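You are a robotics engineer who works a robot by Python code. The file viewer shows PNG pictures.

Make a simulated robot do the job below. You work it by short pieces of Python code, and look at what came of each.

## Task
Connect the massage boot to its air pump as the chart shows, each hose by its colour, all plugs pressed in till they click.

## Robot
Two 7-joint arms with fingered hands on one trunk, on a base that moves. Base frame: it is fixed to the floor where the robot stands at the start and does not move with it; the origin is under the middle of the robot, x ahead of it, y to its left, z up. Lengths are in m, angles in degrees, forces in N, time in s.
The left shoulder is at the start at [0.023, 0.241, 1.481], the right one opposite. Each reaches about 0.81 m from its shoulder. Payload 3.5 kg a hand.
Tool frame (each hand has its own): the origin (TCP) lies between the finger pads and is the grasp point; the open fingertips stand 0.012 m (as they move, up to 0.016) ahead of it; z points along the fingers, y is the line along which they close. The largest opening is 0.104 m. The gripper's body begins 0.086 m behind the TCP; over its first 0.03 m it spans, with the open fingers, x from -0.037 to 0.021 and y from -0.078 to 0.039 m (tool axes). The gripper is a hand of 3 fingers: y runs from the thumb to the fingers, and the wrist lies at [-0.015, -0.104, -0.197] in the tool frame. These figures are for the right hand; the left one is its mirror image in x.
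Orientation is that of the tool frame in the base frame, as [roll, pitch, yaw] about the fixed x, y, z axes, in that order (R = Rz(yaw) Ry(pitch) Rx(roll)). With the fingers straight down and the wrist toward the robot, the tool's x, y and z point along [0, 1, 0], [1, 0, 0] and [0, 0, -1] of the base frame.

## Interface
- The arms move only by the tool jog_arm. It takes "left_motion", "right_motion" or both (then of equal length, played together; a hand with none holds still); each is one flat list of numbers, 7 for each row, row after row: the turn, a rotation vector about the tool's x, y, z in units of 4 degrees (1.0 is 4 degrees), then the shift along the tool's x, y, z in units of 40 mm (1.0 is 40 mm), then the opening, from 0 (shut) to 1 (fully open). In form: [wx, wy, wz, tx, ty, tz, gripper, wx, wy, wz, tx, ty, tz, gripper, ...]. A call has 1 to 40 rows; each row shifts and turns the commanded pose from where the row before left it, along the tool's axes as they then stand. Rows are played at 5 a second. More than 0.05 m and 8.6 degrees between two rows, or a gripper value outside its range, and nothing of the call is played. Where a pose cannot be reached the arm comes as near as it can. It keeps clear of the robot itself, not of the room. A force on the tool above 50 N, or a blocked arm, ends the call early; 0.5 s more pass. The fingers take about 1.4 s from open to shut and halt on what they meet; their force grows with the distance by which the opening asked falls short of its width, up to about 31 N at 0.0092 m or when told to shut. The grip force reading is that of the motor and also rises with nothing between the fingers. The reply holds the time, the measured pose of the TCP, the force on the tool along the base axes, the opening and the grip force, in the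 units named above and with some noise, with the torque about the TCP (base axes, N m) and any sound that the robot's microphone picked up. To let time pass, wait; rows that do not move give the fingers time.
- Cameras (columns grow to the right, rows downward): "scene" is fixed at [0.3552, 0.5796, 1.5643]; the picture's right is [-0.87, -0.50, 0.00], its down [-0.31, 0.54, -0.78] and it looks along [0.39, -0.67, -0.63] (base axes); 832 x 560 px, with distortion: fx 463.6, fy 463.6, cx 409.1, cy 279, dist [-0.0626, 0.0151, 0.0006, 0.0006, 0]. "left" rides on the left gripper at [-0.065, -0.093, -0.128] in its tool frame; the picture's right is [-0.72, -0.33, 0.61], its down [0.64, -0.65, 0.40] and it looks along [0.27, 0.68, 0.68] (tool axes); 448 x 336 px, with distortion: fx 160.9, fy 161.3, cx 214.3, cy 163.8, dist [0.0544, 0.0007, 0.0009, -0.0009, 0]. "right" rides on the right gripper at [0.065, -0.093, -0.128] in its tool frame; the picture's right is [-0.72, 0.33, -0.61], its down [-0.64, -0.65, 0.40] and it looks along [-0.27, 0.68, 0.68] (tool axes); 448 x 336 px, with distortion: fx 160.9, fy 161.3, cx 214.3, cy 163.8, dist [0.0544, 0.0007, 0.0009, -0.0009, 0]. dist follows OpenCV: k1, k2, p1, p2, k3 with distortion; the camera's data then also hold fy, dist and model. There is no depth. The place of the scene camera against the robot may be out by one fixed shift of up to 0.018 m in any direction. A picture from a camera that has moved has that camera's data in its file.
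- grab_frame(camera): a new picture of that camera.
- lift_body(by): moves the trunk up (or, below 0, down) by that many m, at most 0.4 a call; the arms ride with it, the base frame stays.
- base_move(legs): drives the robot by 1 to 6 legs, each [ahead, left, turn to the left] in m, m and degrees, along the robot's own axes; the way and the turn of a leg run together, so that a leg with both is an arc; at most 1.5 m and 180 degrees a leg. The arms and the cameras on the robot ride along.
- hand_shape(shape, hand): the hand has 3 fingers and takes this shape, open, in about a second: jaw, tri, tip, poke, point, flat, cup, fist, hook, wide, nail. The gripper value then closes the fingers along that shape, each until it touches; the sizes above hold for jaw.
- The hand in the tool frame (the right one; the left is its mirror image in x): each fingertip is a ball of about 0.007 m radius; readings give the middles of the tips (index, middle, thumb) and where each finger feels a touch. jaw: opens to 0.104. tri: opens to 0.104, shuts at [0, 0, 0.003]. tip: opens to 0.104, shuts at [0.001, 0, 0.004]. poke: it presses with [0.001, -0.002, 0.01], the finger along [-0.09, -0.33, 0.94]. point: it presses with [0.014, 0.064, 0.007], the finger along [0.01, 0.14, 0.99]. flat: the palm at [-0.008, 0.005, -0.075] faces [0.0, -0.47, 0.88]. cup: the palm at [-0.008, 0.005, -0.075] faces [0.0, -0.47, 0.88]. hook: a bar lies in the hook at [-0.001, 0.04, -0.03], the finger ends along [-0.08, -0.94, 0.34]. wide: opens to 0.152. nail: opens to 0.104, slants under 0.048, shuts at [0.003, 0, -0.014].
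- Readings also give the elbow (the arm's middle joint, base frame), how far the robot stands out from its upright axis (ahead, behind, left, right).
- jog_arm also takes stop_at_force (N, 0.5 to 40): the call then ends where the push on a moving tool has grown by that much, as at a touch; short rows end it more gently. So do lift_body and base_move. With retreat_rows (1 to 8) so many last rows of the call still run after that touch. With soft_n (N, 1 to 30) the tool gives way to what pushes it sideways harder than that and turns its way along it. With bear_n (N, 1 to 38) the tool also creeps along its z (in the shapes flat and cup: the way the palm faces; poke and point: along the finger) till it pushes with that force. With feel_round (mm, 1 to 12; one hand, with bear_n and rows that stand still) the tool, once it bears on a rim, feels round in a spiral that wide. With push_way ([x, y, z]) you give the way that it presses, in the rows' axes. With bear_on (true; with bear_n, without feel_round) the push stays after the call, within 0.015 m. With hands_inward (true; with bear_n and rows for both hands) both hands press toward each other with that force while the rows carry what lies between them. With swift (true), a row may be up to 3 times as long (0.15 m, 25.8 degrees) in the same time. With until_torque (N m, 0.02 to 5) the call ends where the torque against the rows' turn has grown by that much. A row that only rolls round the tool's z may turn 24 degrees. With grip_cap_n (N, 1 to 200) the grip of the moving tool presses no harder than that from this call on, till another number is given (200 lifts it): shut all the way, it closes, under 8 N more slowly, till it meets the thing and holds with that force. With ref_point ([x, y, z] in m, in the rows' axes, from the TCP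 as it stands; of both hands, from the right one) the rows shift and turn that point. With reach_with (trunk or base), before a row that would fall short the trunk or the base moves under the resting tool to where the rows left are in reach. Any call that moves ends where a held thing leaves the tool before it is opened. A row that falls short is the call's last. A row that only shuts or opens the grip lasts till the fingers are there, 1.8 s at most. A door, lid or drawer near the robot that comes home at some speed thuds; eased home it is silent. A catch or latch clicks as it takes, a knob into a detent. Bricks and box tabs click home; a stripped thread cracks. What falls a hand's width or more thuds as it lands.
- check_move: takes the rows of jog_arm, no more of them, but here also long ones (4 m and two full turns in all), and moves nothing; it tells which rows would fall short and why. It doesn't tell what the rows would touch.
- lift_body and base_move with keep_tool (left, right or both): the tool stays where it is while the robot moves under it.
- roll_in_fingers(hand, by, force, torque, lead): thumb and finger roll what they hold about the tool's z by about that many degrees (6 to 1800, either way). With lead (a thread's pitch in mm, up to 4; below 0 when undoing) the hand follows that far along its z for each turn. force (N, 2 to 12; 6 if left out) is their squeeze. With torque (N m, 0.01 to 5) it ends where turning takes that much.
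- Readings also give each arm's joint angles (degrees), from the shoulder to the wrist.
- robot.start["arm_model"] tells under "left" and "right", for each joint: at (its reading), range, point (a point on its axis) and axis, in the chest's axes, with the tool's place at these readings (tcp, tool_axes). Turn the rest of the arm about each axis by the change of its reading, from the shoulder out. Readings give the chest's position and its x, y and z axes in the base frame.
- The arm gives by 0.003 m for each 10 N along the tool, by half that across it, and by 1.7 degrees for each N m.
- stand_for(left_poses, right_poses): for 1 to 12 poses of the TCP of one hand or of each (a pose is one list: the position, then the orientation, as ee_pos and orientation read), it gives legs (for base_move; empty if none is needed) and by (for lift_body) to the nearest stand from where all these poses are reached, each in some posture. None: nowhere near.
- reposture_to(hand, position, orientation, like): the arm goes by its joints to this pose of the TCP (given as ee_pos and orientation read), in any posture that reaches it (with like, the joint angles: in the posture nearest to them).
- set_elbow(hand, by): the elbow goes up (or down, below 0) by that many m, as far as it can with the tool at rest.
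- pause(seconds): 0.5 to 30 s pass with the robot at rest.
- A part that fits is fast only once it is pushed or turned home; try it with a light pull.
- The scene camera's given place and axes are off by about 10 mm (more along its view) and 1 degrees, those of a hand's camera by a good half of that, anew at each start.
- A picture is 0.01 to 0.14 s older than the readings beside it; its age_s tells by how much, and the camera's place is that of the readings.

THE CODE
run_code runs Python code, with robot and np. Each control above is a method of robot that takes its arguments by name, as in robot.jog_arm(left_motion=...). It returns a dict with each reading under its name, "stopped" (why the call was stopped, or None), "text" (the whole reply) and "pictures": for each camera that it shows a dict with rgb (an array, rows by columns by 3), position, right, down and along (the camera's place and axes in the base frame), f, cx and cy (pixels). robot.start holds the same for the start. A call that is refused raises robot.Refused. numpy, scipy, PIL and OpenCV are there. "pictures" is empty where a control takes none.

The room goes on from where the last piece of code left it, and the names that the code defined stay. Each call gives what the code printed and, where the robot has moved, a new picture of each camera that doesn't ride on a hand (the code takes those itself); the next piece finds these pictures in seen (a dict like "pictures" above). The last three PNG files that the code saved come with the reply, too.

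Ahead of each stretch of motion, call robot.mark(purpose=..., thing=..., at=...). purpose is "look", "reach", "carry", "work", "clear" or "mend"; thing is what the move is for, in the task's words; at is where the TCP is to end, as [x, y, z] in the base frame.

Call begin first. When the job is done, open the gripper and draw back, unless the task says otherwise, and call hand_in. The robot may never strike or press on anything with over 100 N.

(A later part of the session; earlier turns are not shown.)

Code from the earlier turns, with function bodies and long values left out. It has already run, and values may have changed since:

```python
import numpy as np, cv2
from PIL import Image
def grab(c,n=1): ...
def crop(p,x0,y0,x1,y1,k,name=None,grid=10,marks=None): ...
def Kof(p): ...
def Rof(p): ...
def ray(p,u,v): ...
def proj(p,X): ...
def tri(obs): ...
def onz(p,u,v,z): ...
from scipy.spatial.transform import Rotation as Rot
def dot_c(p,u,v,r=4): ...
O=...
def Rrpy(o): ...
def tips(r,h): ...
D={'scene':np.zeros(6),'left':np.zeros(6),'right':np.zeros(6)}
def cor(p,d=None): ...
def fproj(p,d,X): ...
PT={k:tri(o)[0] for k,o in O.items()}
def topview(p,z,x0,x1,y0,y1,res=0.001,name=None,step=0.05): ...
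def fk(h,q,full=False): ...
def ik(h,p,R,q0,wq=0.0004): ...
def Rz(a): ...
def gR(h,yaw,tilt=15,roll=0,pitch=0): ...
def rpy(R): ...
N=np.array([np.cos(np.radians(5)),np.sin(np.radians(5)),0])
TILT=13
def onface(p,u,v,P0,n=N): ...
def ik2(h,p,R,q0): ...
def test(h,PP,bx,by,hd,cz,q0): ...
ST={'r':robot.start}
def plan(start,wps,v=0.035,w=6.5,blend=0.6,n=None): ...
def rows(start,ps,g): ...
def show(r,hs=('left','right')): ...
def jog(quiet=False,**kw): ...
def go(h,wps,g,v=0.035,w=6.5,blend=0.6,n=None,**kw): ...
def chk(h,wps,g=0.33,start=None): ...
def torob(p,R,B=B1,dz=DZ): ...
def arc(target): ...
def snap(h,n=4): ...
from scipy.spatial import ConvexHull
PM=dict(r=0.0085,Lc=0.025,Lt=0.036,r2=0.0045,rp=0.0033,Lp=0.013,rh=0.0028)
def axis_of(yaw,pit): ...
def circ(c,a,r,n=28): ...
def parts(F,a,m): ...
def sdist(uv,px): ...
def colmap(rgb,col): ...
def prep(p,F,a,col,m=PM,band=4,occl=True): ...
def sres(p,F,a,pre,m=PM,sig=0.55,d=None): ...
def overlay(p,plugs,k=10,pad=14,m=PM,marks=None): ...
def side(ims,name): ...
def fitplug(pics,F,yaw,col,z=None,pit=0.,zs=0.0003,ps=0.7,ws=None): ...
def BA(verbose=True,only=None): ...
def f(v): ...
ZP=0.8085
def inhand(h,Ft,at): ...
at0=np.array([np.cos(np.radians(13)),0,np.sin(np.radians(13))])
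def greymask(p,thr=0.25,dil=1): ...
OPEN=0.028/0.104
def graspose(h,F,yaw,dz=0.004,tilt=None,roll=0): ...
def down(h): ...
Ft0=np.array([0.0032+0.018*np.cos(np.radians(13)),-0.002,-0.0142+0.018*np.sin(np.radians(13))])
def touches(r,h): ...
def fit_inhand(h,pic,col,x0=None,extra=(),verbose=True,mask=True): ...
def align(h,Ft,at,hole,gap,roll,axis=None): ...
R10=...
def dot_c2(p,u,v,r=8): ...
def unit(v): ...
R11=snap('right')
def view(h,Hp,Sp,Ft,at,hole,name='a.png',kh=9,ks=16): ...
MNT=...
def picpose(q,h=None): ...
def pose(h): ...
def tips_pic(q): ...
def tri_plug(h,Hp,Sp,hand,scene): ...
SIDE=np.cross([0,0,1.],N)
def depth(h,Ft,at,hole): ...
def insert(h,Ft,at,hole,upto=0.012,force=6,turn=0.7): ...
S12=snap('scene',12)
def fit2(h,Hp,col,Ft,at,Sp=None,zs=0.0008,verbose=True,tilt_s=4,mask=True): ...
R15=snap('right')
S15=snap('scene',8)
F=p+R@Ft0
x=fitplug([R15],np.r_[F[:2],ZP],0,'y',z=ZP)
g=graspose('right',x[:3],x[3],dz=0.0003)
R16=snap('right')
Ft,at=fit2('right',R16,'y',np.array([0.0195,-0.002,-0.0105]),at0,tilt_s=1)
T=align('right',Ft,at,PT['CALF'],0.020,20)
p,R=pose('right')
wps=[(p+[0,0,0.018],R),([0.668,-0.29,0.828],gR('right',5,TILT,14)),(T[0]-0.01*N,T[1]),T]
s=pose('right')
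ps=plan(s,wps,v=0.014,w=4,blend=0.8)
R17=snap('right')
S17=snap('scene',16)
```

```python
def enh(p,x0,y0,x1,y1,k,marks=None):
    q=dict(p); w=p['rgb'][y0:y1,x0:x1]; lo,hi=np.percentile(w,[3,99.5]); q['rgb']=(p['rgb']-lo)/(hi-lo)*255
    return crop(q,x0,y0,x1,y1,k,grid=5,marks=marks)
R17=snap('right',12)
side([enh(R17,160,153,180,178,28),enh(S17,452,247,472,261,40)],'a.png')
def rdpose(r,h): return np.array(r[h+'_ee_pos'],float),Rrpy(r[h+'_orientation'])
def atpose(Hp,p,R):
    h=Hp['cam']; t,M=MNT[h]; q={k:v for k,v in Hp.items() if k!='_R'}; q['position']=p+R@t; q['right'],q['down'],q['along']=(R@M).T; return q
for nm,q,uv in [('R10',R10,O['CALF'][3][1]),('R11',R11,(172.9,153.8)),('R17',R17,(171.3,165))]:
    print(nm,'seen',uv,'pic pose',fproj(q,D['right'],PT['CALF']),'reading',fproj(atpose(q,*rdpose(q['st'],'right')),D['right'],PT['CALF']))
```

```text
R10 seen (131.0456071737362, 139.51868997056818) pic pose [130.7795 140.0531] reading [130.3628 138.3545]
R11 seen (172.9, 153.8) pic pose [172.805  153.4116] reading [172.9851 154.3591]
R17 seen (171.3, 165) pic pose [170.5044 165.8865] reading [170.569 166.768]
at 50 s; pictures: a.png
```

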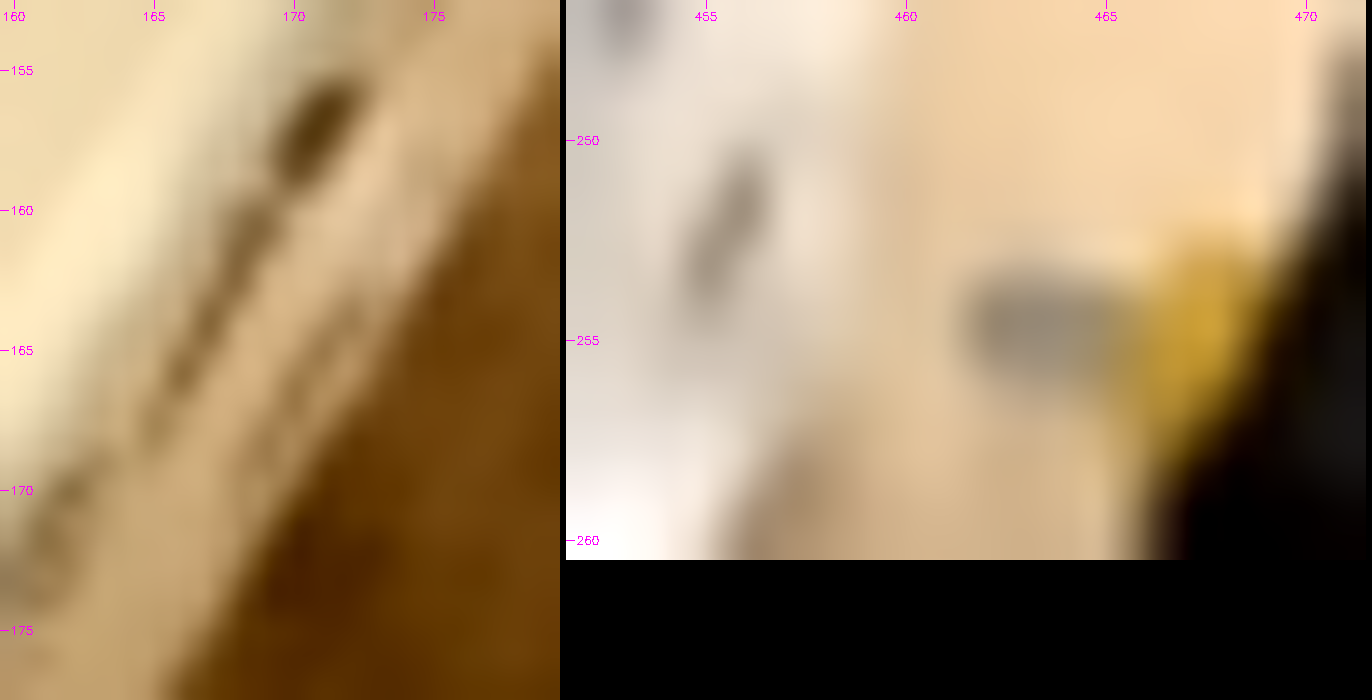

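```python
def avgpose(Hp):
    h=Hp['cam']; p1,R1_=picpose(Hp); p2,R2_=rdpose(Hp['st'],h)
    return (p1+p2)/2,Rot.from_matrix(np.array([R1_,R2_])).mean().as_matrix()
def pose(h):
    q=robot.grab_frame(camera=h)['pictures'][h]; q['cam']=h; q['st']=ST['r']; return avgpose(q)
def relmeas(Hp,hole,hole_uv,hand,Sp=None,scene=None):
    h=Hp['cam']; p,R=avgpose(Hp)
    if hole_uv is not None:
        o,d=ray(cor(atpose(Hp,p,R)),*hole_uv); e=(hole-o)-d*((hole-o)@d); p=p+e; print('pose shift',e*1e3)
    q=cor(atpose(Hp,p,R)); out=[]
    for a,b in zip(hand,scene):
        X,e=tri([(cor(Sp),b),(q,a)]); o,d=ray(q,*a); X=o+d*((X-o)@d); out.append(X); E=X-hole
        print('along,left,up',np.array([E@N,E@SIDE,E[2]])*1e3,'tool',R.T@(X-p),e)
    T=np.array(Hp['st'][h+'_fingertips']); E=p+R@((T[0]+T[2])/2)-hole; print('pinch',np.array([E@N,E@SIDE,E[2]])*1e3)
    return p,R,out
p,R,out=relmeas(R17,PT['CALF'],(170.4,166.6),[(186.3,174.2),(198.3,180.8),(225.3,196.5)],S17,[(461.6,254.2),(466.6,255.6),(479.3,259.2)])
```

```text
pose shift [ 0.0439 -0.2816  0.0757]
along,left,up [-16.9262  -1.1606  -1.7011] tool [ 0.0324 -0.0006 -0.0058] [array([ 0.1, -0. ]), array([-0.3, -0. ])]
along,left,up [-30.6423  -0.9078  -1.5231] tool [ 0.019  -0.0002 -0.0089] [array([ 0.1, -0. ]), array([-0.2,  0. ])]
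along,left,up [-63.4841   0.0304  -2.5176] tool [-0.0133  0.0009 -0.0151] [array([-0.3,  0.1]), array([ 0.9, -0.1])]
pinch [-46.9666  -0.0502   0.9206]
at 50 s; pictures: none, as the robot has not moved
```

```python
UPZ=np.array([0,0,1.])
def slide(h,along0,dl,du,upto,force=3,step=0.0015,**kw):
    """relative move: sideways correction on the way to 3 mm before the face, then straight in"""
    s=pose(h); p,R=s; ps=[]; c=dl*SIDE+du*UPZ
    if along0<-0.005:
        n=max(2,int(np.ceil((-0.003-along0)/0.004)))
        ps=[(p+(N*(-0.003-along0)+c)*(i+1)/n,R) for i in range(n)]; d=-0.003
    else:
        d=along0
        if np.linalg.norm(c)>0: ps=[(p+c,R)]
    while d<upto-1e-6:
        d=min(d+step,upto); ps.append((p+N*(d-along0)+c,R))
    r=jog(**{h+'_motion':rows(s,ps,0.0)},stop_at_force=force,**kw)
    e=pose(h)[0]-p; print('tip now about: depth %.1f mm, moved left %.1f up %.1f'%((along0+e@N)*1e3,e@SIDE*1e3,e[2]*1e3)); return r
robot.mark(purpose='work',thing='yellow hose plug into the boot CALF socket',at=[0.725,-0.324,0.827])
r=slide('right',-0.017,0.0008,0.0005,0.0145)
R18=snap('right'); S18=snap('scene',16)
view('right',R18,S18,Ft,at,PT['CALF'])
```

```text
t 52.5 stopped stopped in row 11 (right hand): the force on the tool changed by as much as was asked; the commanded pose now lies on the row's line, as far along as the tool got
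right [0.7128, -0.3245, 0.8268] [-160.0, -11.3, -2.3] F [-1.1, 0.1, 0.8] T [0.02, -0.07, -0.01] w 0.0125 11.8 q [-45.9, 36.7, 28.4, 101.9, 27.0, -68.5, 126.3] tips [[0.0037, 0.0129, -0.014], [-0.0085, -0.0013, -0.0582], [0.0021, -0.0139, -0.0148]]
  > right_touch: [[0.0026, 0.0095, -0.0139], -, [0.0013, -0.0087, -0.0146]]
  > right joints allow a turn about the tool's z of: [130.0, -360.0]
  > stopped in row 11 (right hand): the force on the tool changed by as much as was asked; the commanded pose now lies on the row's line, as far along as the tool got
tip now about: depth 0.6 mm, moved left 0.2 up -0.3
right tip,front,tail,hole [[185.5, 174.8], [198.1, 181.4], [227.2, 196.7], [186.5, 174.7]]
scene tip,front,tail,hole [[455.2, 252.1], [460.3, 253.5], [472.7, 256.9], [455.6, 252.2]]
tip - hole: along 0.9 left 0.7 up 0.6 mm; axis yaw 5.5 pitch 0.3
at 53 s; pictures: scene, a.png
```

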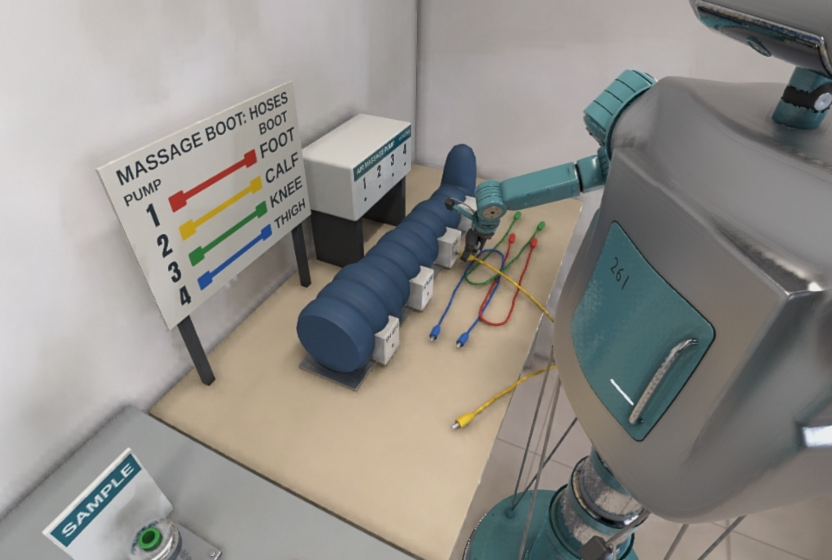

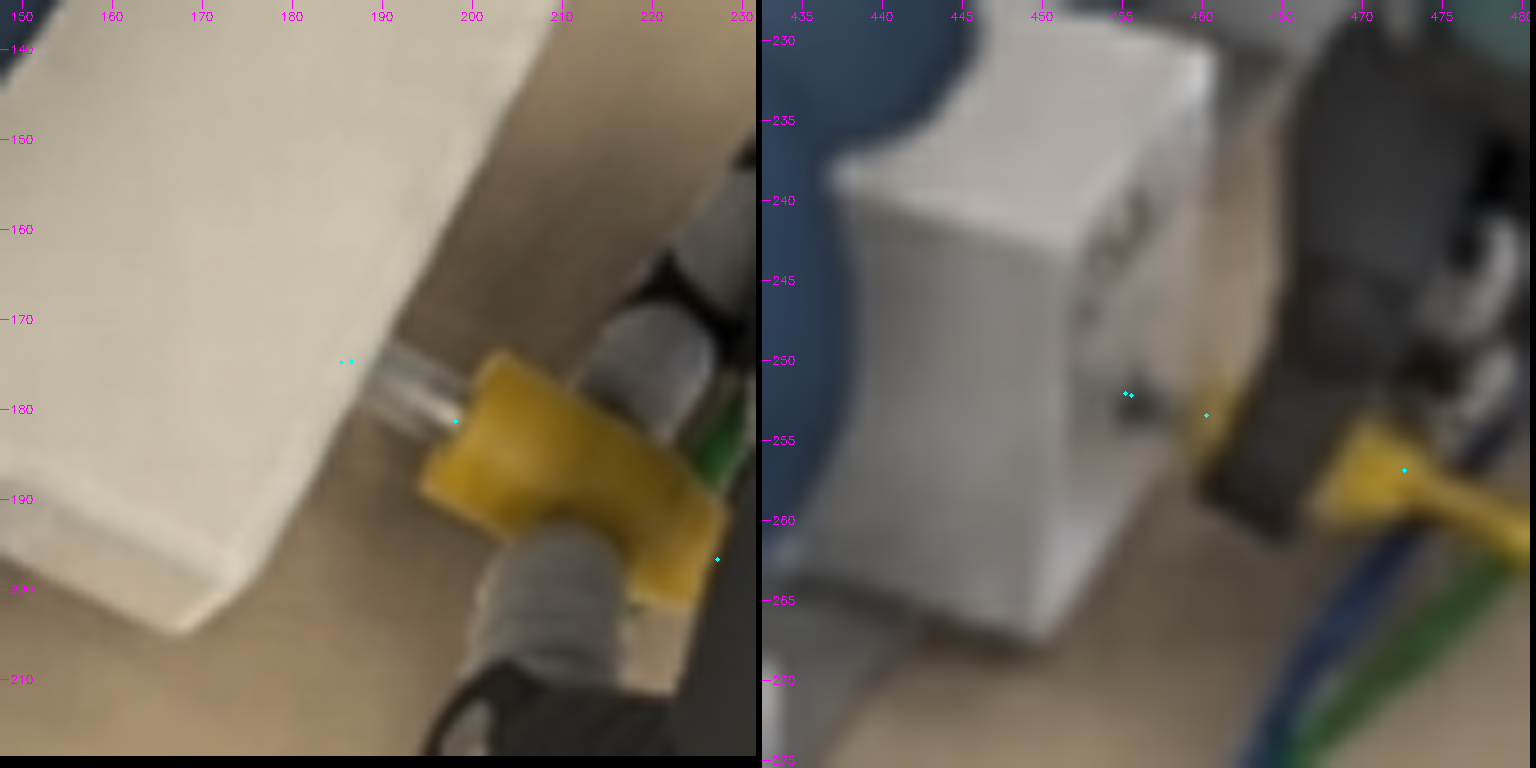

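```python
S18=snap('scene',40); 
hp=fproj(S18,D['scene'],PT['CALF'])
def ring(c,r): return fproj(S18,D['scene'],circ(c,N,r,16))
ims=[]
for q in (S17,S18,S12):
    im=enh(q,450,246,464,259,44,marks=[hp]); 
    cv2.polylines(im,[np.round((ring(PT['CALF'],0.0045)-[450,246]+0.5)*44).astype(np.int32)],True,(255,0,0),1); ims.append(im)
side(ims,'a.png')
print(hp,[fproj(S18,D['scene'],PT['CALF']+v*0.001)-hp for v in (N,SIDE,UPZ)])
np.set_printoptions(precision=0); print(S17['rgb'].mean(2)[248:258,451:462]); print(S18['rgb'].mean(2)[248:258,451:462]); np.set_printoptions(precision=4)
```

```text
[455.6098 252.1918] [array([-0.3582, -0.1002]), array([-0.1392,  0.2043]), array([ 0.0263, -0.3098])]
[[137. 134. 130. 143. 149. 149. 150. 151. 145. 138. 137.]
 [138. 137. 141. 147. 148. 147. 143. 145. 141. 136. 137.]
 [140. 138. 143. 148. 145. 136. 140. 142. 137. 134. 136.]
 [141. 138. 142. 147. 138. 115. 140. 144. 136. 131. 135.]
 [145. 139. 142. 143. 123. 110. 143. 146. 137. 131. 135.]
 [146. 139. 140. 138. 112. 125. 142. 143. 135. 131. 135.]
 [146. 141. 140. 134. 119. 131. 137. 139. 135. 132. 130.]
 [145. 142. 142. 135. 131. 133. 134. 135. 133. 133. 129.]
 [145. 146. 145. 139. 138. 136. 131. 129. 129. 133. 133.]
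 [146. 148. 148. 147. 147. 138. 127. 121. 125. 131. 133.]]
[[129. 113. 112. 125. 127. 126. 131. 132. 129. 125. 126.]
 [129. 117. 123. 128. 124. 123. 129. 131. 127. 121. 126.]
 [130. 115. 120. 122. 118. 113. 124. 129. 124. 118. 122.]
 [131. 109. 108. 110. 107.  92. 114. 124. 121. 114. 115.]
 [135. 109. 101.  99.  88.  70.  85. 102. 106. 101. 103.]
 [136. 108.  99.  98.  69.  55.  68.  85.  88.  93.  98.]
 [132. 109. 103. 101.  80.  75.  79.  81.  82.  92.  94.]
 [129. 110. 109. 108. 103. 106. 105.  96.  85.  85.  73.]
 [130. 117. 117. 117. 117. 118. 113. 103.  88.  71.  47.]
 [130. 122. 122. 123. 123. 119. 108.  94.  83.  54.  33.]]
at 53 s; pictures: a.png
```

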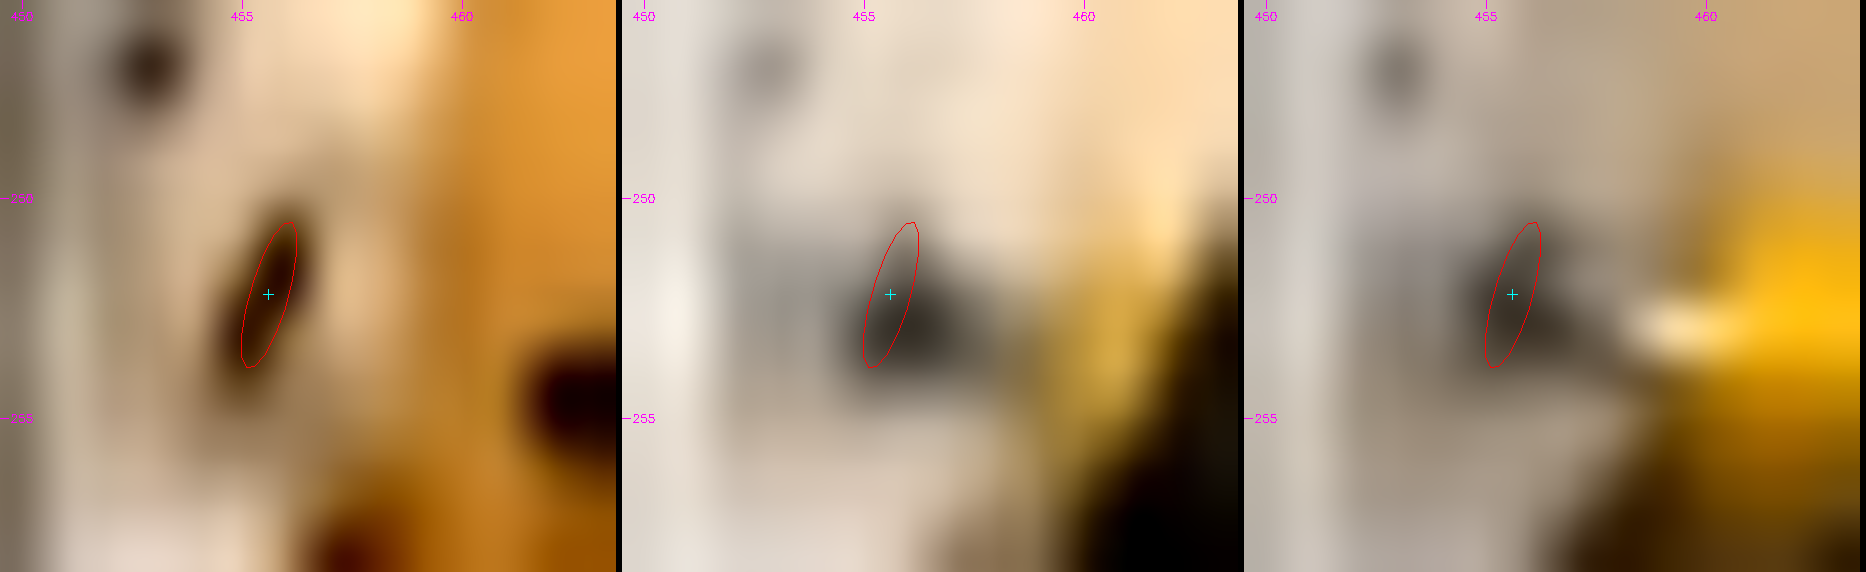

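```python
def nudge(h,along0,dl,du,upto,force=3,back=0.0012,step=0.0015):
    s=pose(h); p,R=s; c=dl*SIDE+du*UPZ
    ps=[(p-back*N+0.4*c,R),(p-back*N+c,R)]; d=along0-back
    while d<upto-1e-6:
        d=min(d+step,upto); ps.append((p+N*(d-along0)+c,R))
    r=jog(**{h+'_motion':rows(s,ps,0.0)},stop_at_force=force)
    e=pose(h)[0]-p; print('tip now about: depth %.1f mm, moved left %.1f up %.1f'%((along0+e@N)*1e3,e@SIDE*1e3,e[2]*1e3)); return r
r=nudge('right',0.0005,0.0002,0.0016,0.0145,force=3.5)
R19=snap('right'); S19=snap('scene',16)
view('right',R19,S19,Ft,at,PT['CALF'])
```

```text
t 54.8 stopped stopped in row 9 (right hand): the force on the tool changed by as much as was asked; the commanded pose now lies on the row's line, as far along as the tool got
right [0.7156, -0.3232, 0.8283] [-159.9, -11.3, -2.1] F [-0.7, 0.0, 0.1] T [-0.01, -0.05, 0.02] w 0.0123 11.8 q [-45.3, 37.0, 28.5, 101.7, 27.3, -69.0, 125.9] tips [[0.0037, 0.0129, -0.014], [-0.0085, -0.0013, -0.0582], [0.0021, -0.0139, -0.0148]]
  > right_touch: [[0.003, 0.0083, -0.014], -, [0.0025, -0.0087, -0.0148]]
  > right joints allow a turn about the tool's z of: [130.0, -360.0]
  > stopped in row 9 (right hand): the force on the tool changed by as much as was asked; the commanded pose now lies on the row's line, as far along as the tool got
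tip now about: depth 3.7 mm, moved left 0.9 up 2.0
right tip,front,tail,hole [[185.6, 175.2], [198.2, 181.7], [227.3, 196.9], [189.7, 176.1]]
scene tip,front,tail,hole [[454.0, 251.3], [459.0, 252.7], [471.5, 256.2], [455.6, 252.2]]
tip - hole: along 4.1 left 1.7 up 2.6 mm; axis yaw 5.6 pitch 0.3
at 55 s; pictures: scene, a.png
```

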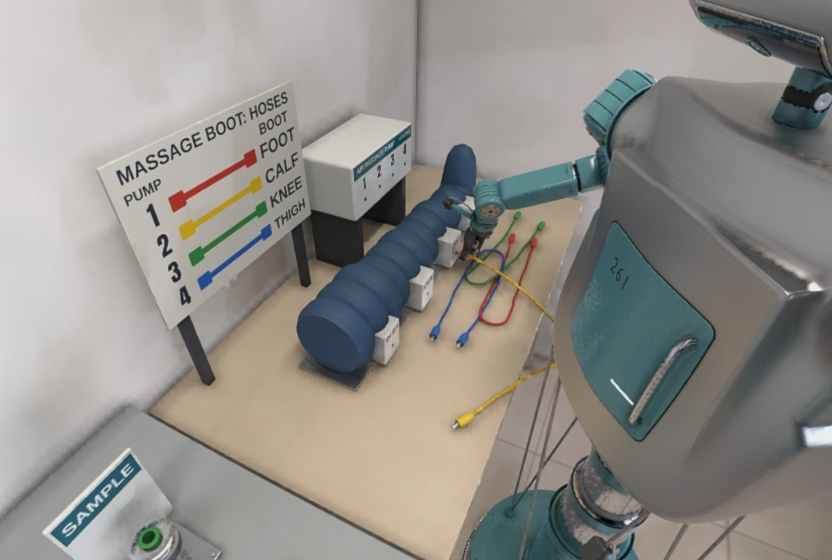

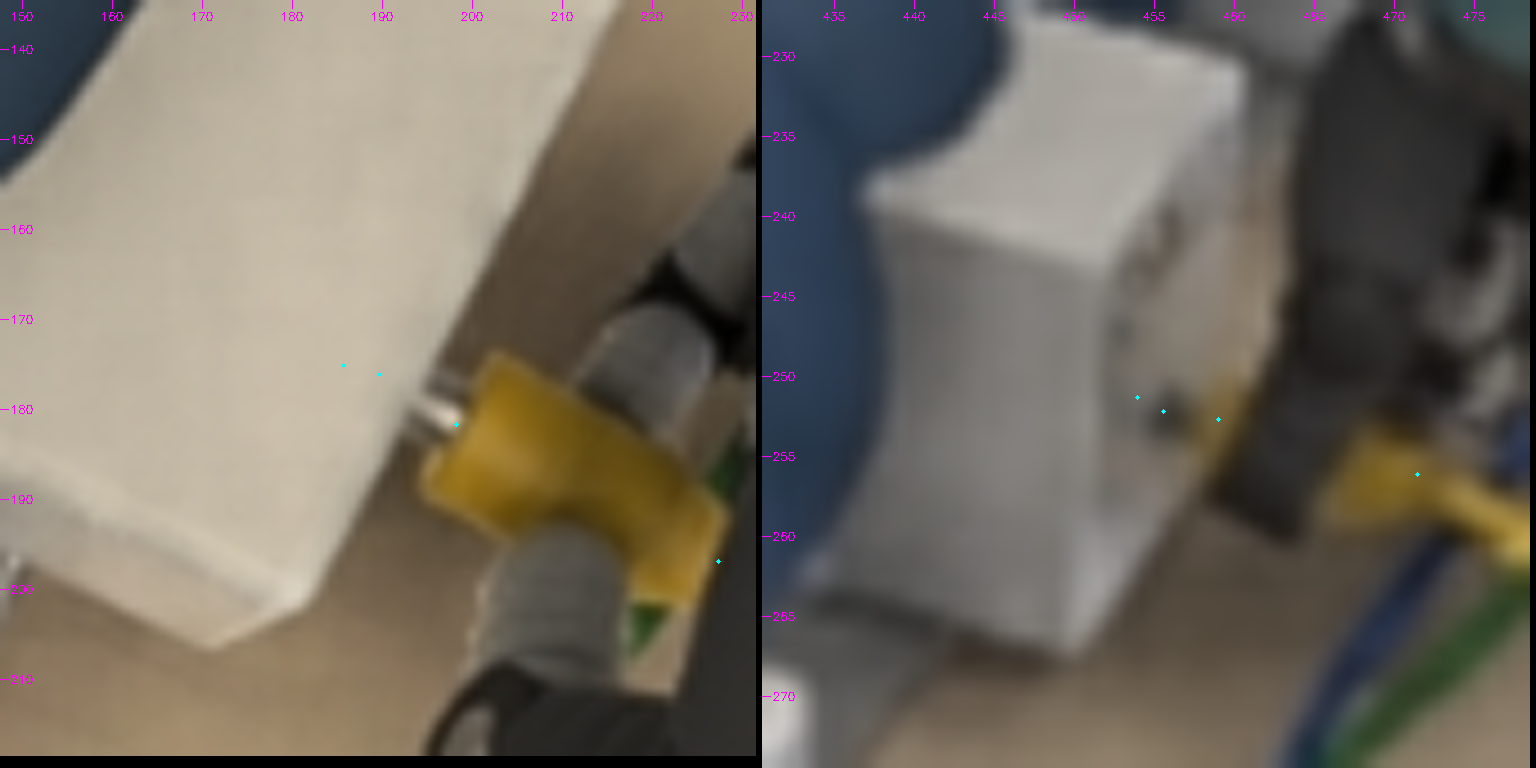

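```python
r=slide('right',0.0037,0,0,0.017,force=14,step=0.0015)
R20=snap('right'); S20=snap('scene',16)
view('right',R20,S20,Ft,at,PT['CALF'])
```

```text
t 57.0 stopped None
right [0.7233, -0.3233, 0.8286] [-160.1, -11.0, -2.4] F [-11.4, 0.2, -0.3] T [-0.02, -0.18, -0.05] w 0.0123 12.3 q [-43.7, 37.9, 28.2, 100.2, 28.0, -69.7, 125.3] tips [[0.0037, 0.0129, -0.014], [-0.0085, -0.0013, -0.0582], [0.0024, -0.0144, -0.0164]]
  > right_touch: [[0.0028, 0.0093, -0.0142], -, [0.0017, -0.0089, -0.0162]]
  > right joints allow a turn about the tool's z of: [130.0, -180.0]
tip now about: depth 11.3 mm, moved left 0.1 up 0.4
right tip,front,tail,hole [[186.0, 174.4], [198.5, 180.9], [227.5, 196.1], [196.6, 178.9]]
scene tip,front,tail,hole [[451.2, 250.5], [456.3, 251.9], [468.6, 255.3], [455.6, 252.2]]
tip - hole: along 11.7 left 1.7 up 2.8 mm; axis yaw 5.4 pitch 0.0
at 57 s; pictures: scene, a.png
```

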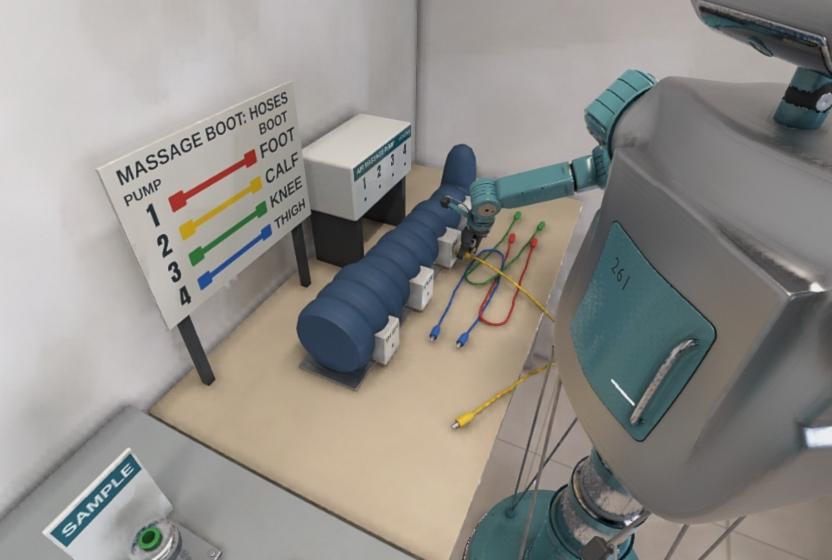

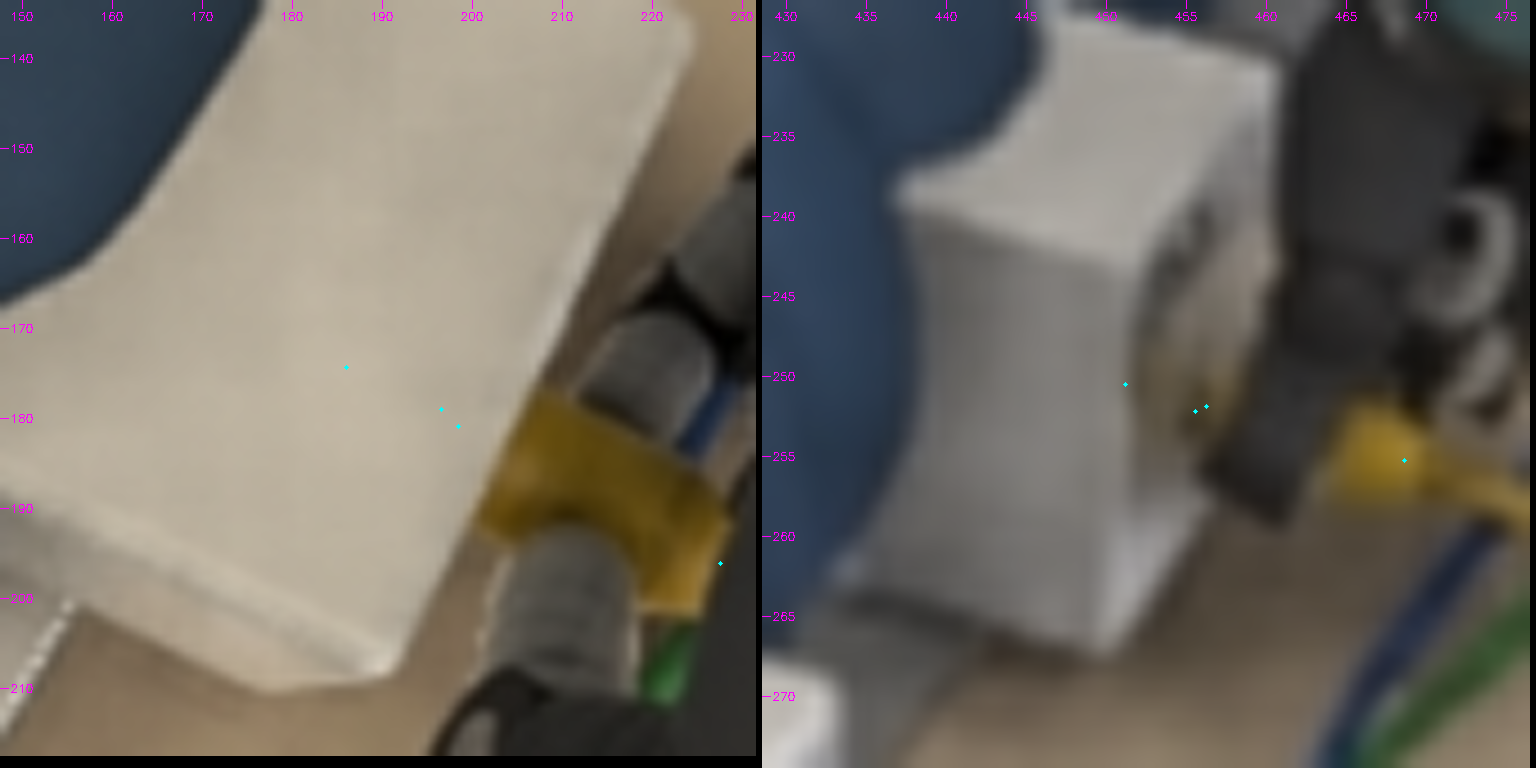

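```python
print(ST['r']['text'])
r=slide('right',0.0113,0,0,0.0173,force=8,step=0.0012,grip_cap_n=15)
print(r['text'])
R21=snap('right'); S21=snap('scene',16)
view('right',R21,S21,Ft,at,PT['CALF'])
```

```text
clock: 57.0
left_ee_pos: [0.3182, 0.458, 0.9295]
left_orientation: [-179.9, 0.0, 129.8]
left_contact_force: [0.2, 0.4, -0.1]
left_ft_torque: [-0.01, 0.01, -0.02]
left_grip_width: 0.1036
left_grasp_force: 0.1
left_shape: jaw
left_fingertips: [[-0.0057, 0.0586, 0.003], [0.0113, 0.0587, 0.0037], [-0.0004, -0.0589, 0.0027]]
left_joint angles: [-13.3, 41.3, -13.3, 132.5, 12.4, -70.3, 37.5]
left_elbow: [-0.0469, 0.3682, 1.1012]
right_ee_pos: [0.7233, -0.3233, 0.8286]
right_orientation: [-160.1, -11.0, -2.4]
right_contact_force: [-11.4, 0.2, -0.3]
right_ft_torque: [-0.02, -0.18, -0.05]
right_grip_width: 0.0123
right_grasp_force: 12.3
right_shape: nail
right_fingertips: [[0.0037, 0.0129, -0.014], [-0.0085, -0.0013, -0.0582], [0.0024, -0.0144, -0.0164]]
right_touch: [[0.0028, 0.0093, -0.0142], -, [0.0017, -0.0089, -0.0162]]
right_joint angles: [-43.7, 37.9, 28.2, 100.2, 28.0, -69.7, 125.3]
right_elbow: [0.4275, -0.3736, 1.1533]
right joints allow a turn about the tool's z of: [130.0, -180.0]
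trunk travel left (down, up): [-0.425, 0.329]
robot x, y, heading: [0.2277, 0.0364, 39.5]
stands out: [0.416, 0.24, 0.51, 0.642]
chest position: [0.2438, 0.0451, 1.3307]
chest axes: [[0.767, 0.6398, -0.0487], [-0.6406, 0.7679, -0.0007], [0.0369, 0.0317, 0.9988]]
t 58.3 stopped None
right [0.7305, -0.3228, 0.828] [-160.1, -10.9, -2.5] F [-10.5, -0.9, 0.5] T [-0.03, -0.16, -0.05] w 0.0105 15.3 q [-42.3, 38.7, 27.9, 99.0, 28.4, -70.1, 125.0] tips [[0.0024, 0.012, -0.0138], [-0.0085, -0.0013, -0.0582], [0.0024, -0.0144, -0.0164]]
  > right_touch: [[0.0024, 0.0088, -0.0135], -, [0.0014, -0.0087, -0.015]]
  > right joints allow a turn about the tool's z of: [120.0, -170.0]
tip now about: depth 18.6 mm, moved left -0.6 up -0.2
clock: 58.3
left_ee_pos: [0.3182, 0.458, 0.9295]
left_orientation: [-179.9, 0.0, 129.8]
left_contact_force: [0.2, -0.3, -0.2]
left_ft_torque: [-0.01, -0.04, 0.02]
left_grip_width: 0.1036
left_grasp_force: 0.0
left_shape: jaw
left_fingertips: [[-0.0057, 0.0586, 0.003], [0.0113, 0.0587, 0.0037], [-0.0004, -0.0589, 0.0027]]
left_joint angles: [-13.3, 41.3, -13.3, 132.5, 12.4, -70.3, 37.5]
left_elbow: [-0.0469, 0.3682, 1.1012]
right_ee_pos: [0.7305, -0.3228, 0.828]
right_orientation: [-160.1, -10.9, -2.5]
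right_contact_force: [-10.5, -0.9, 0.5]
right_ft_torque: [-0.03, -0.16, -0.05]
right_grip_width: 0.0105
right_grasp_force: 15.3
right_shape: nail
right_fingertips: [[0.0024, 0.012, -0.0138], [-0.0085, -0.0013, -0.0582], [0.0024, -0.0144, -0.0164]]
right_touch: [[0.0024, 0.0088, -0.0135], -, [0.0014, -0.0087, -0.015]]
right_joint angles: [-42.3, 38.7, 27.9, 99.0, 28.4, -70.1, 125.0]
right_elbow: [0.4331, -0.3752, 1.1519]
right joints allow a turn about the tool's z of: [120.0, -170.0]
trunk travel left (down, up): [-0.425, 0.329]
robot x, y, heading: [0.2277, 0.0364, 39.5]
stands out: [0.416, 0.24, 0.51, 0.646]
chest position: [0.2439, 0.045, 1.3307]
chest axes: [[0.767, 0.6398, -0.0487], [-0.6406, 0.7679, -0.0006], [0.037, 0.0317, 0.9988]]
right tip,front,tail,hole [[185.7, 174.9], [198.3, 181.4], [227.2, 196.6], [202.4, 183.3]]
scene tip,front,tail,hole [[448.7, 249.7], [453.7, 251.1], [466.0, 254.5], [455.6, 252.2]]
tip - hole: along 19.0 left 1.1 up 2.6 mm; axis yaw 5.3 pitch -0.1
at 58 s; pictures: scene, a.png
```

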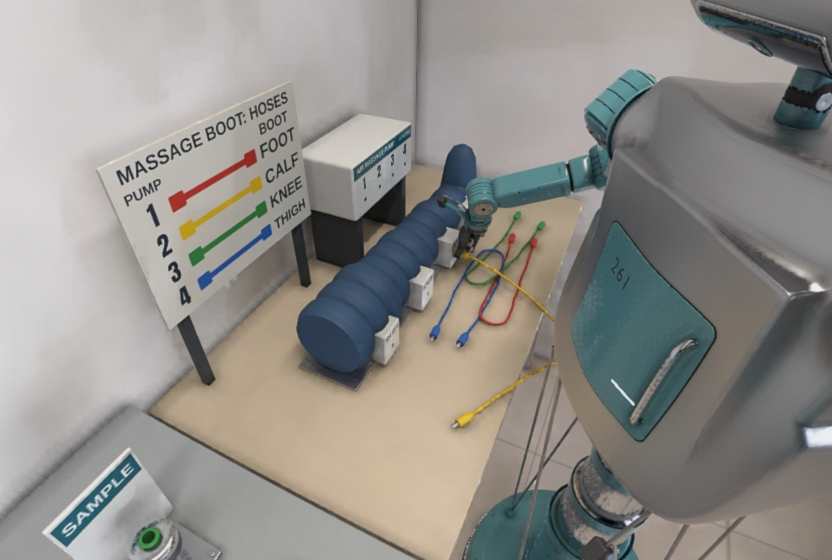

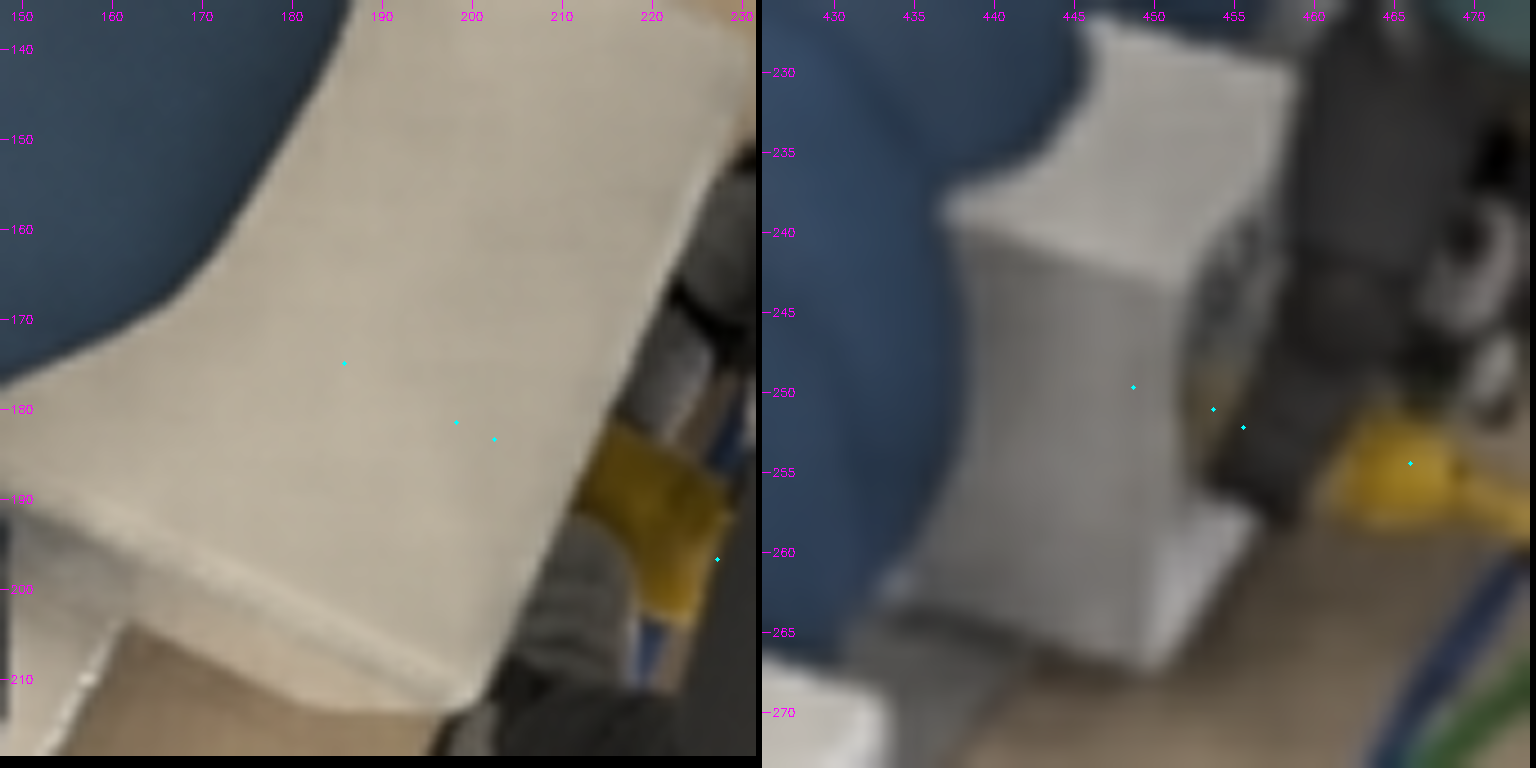

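```python
print(ST['r'].keys())
ims=[]
for q,al in ((S17,-17),(S18,0),(S19,4),(S20,11.3),(S21,14)):
    F=PT['CALF']+N*(al*1e-3-PM['Lp']); im=crop(q,448,243,490,268,16,grid=5)
    for X in parts(F,N,PM)[:1]:
        uv=fproj(q,D['scene'],X); cv2.polylines(im,[np.round((uv[ConvexHull(uv).vertices]-[448,243]+0.5)*16).astype(np.int32)],True,(0,255,255),1)
    ims.append(im)
Image.fromarray(np.vstack([np.hstack(ims[:2]),np.hstack(ims[2:4]),np.hstack([ims[4],crop(S21,448,243,490,268,16,grid=5)])])).save('a.png')
side([enh(q,190,165,235,212,12) for q in (R19,R20,R21)],'b.png')
```

```text
dict_keys(['stopped', 'text', 'clock', 'left_ee_pos', 'left_orientation', 'left_contact_force', 'left_ft_torque', 'left_grip_width', 'left_grasp_force', 'left_shape', 'left_fingertips', 'left_joint angles', 'left_elbow', 'right_ee_pos', 'right_orientation', 'right_contact_force', 'right_ft_torque', 'right_grip_width', 'right_grasp_force', 'right_shape', 'right_fingertips', 'right_touch', 'right_joint angles', 'right_elbow', "right joints allow a turn about the tool's z of", 'trunk travel left (down, up)', 'robot x, y, heading', 'stands out', 'chest position', 'chest axes', 'pictures'])
at 58 s; pictures: a.png, b.png
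```

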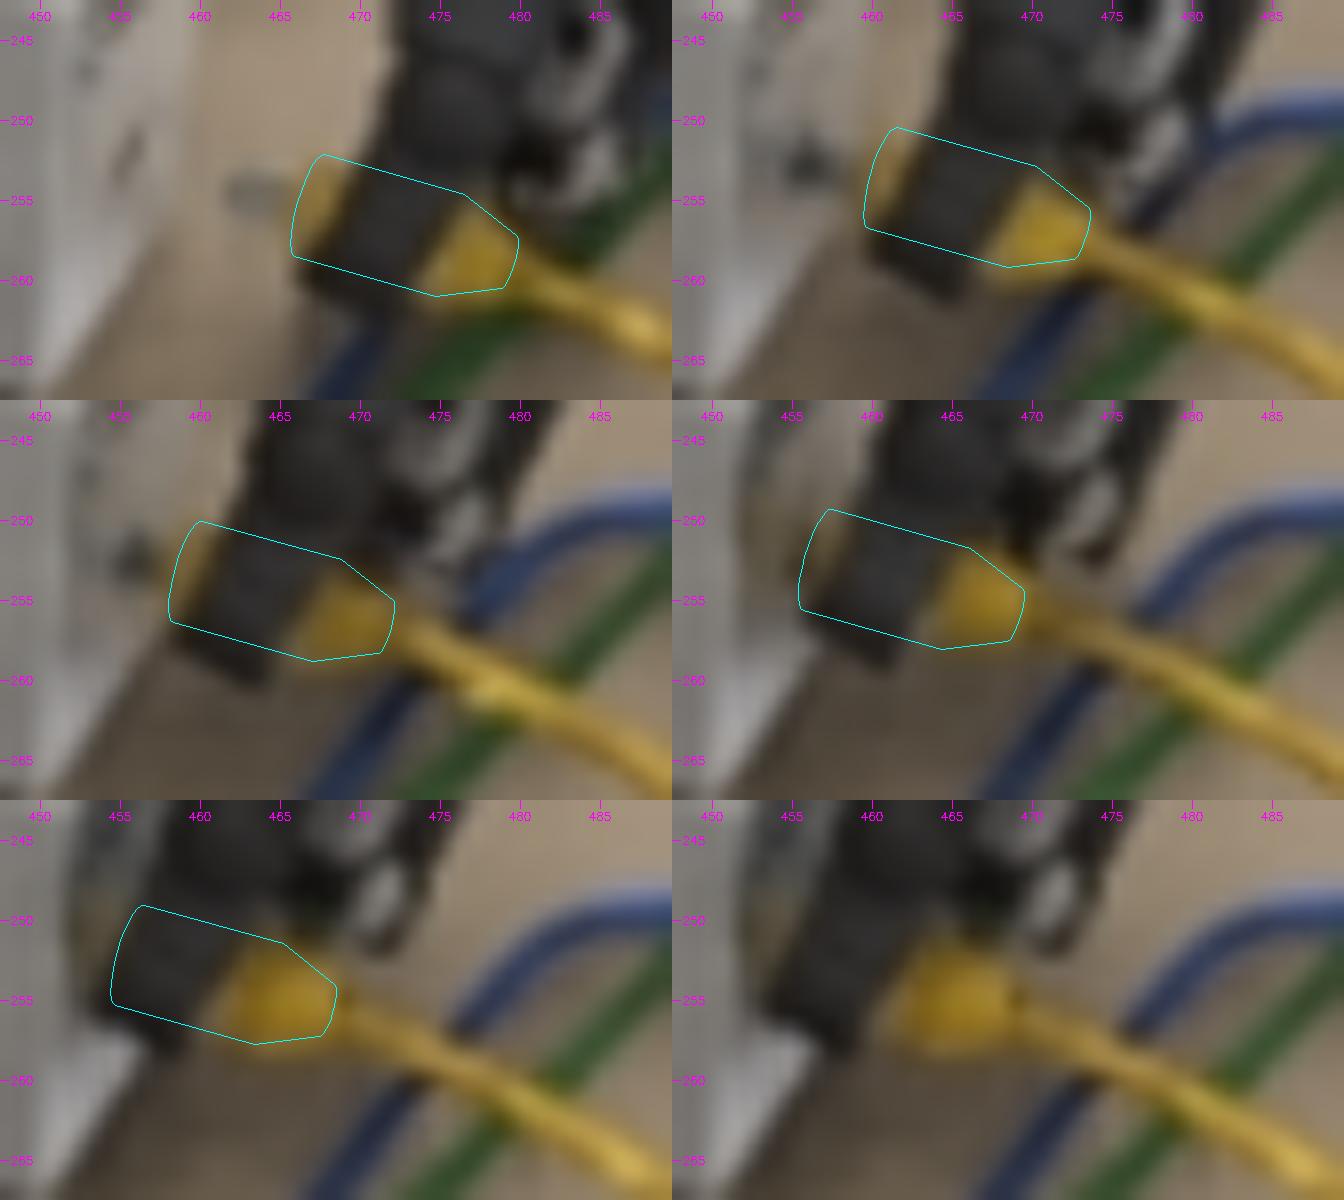

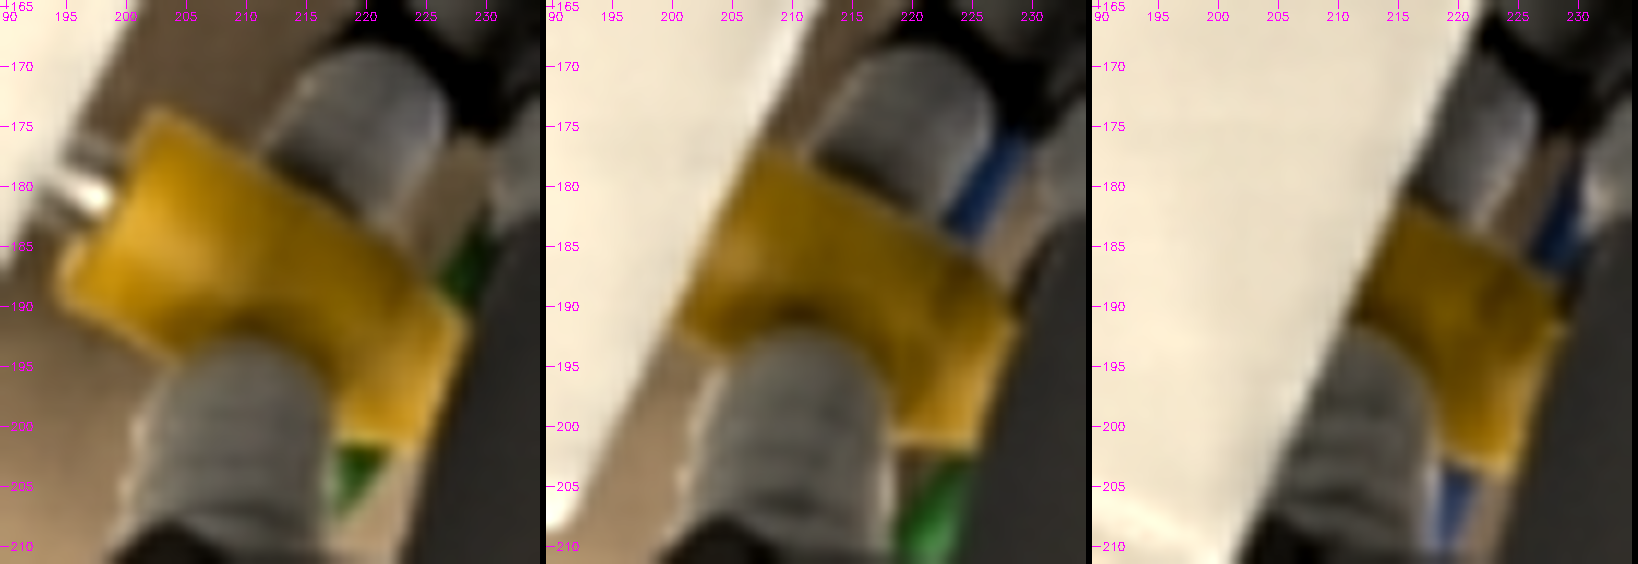

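```python
def pinchpos(h,hole):
    p,R=pose(h); T=np.array(ST['r'][h+'_fingertips']); E=p+R@((T[0]+T[2])/2)-hole; return np.array([E@N,E@SIDE,E[2]])*1e3
print(pinchpos('right',PT['CALF']))
robot.mark(purpose='work',thing='yellow hose plug into the boot CALF socket',at=[0.712,-0.324,0.827])
s=pose('right'); p,R=s; dn=R[:,2]*0.0012
ps=[(p-N*0.003,R),(p-N*0.005,R),(p-N*0.005,R),(p-N*0.008,R),(p-N*0.016+dn,R),(p-N*0.023+dn,R),(p-N*0.025+dn,R)]
r=jog(right_motion=rows(s,ps,[0,0.1,0.22,0.22,0.22,0.22,0.2]))
print(pinchpos('right',PT['CALF']))
R22=snap('right'); S22=snap('scene',16)
def seat(q,hole,k=16,w=(8,34,9,16)):
    c=fproj(q,D['scene'],hole).astype(int); x0,y0=c[0]-w[0],c[1]-w[2]
    im=crop(q,x0,y0,c[0]+w[1],c[1]+w[3],k,grid=5); im2=im.copy()
    uv=fproj(q,D['scene'],parts(hole,N,PM)[0]); cv2.polylines(im2,[np.round((uv[ConvexHull(uv).vertices]-[x0,y0]+0.5)*k).astype(np.int32)],True,(0,255,255),1)
    return np.vstack([im,im2])
side([seat(S22,PT['CALF']),overlay(R22,[(PT['CALF'],N)],k=10)],'a.png')
```

```text
[-12.4131   1.0659   3.012 ]
t 60.6 stopped None
right [0.7115, -0.3228, 0.8275] [-160.2, -11.2, -2.3] F [0.2, 0.3, 1.0] T [0.01, -0.02, -0.02] w 0.022 0.2 q [-45.2, 36.1, 28.7, 102.1, 26.8, -69.4, 125.6] tips [[0.0019, 0.0185, -0.0138], [-0.009, -0.0046, -0.0465], [0.0016, -0.0175, -0.0152]]
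  > right joints allow a turn about the tool's z of: [120.0, -360.0]
[-31.7951   1.1347   0.1231]
at 61 s; pictures: scene, a.png
```

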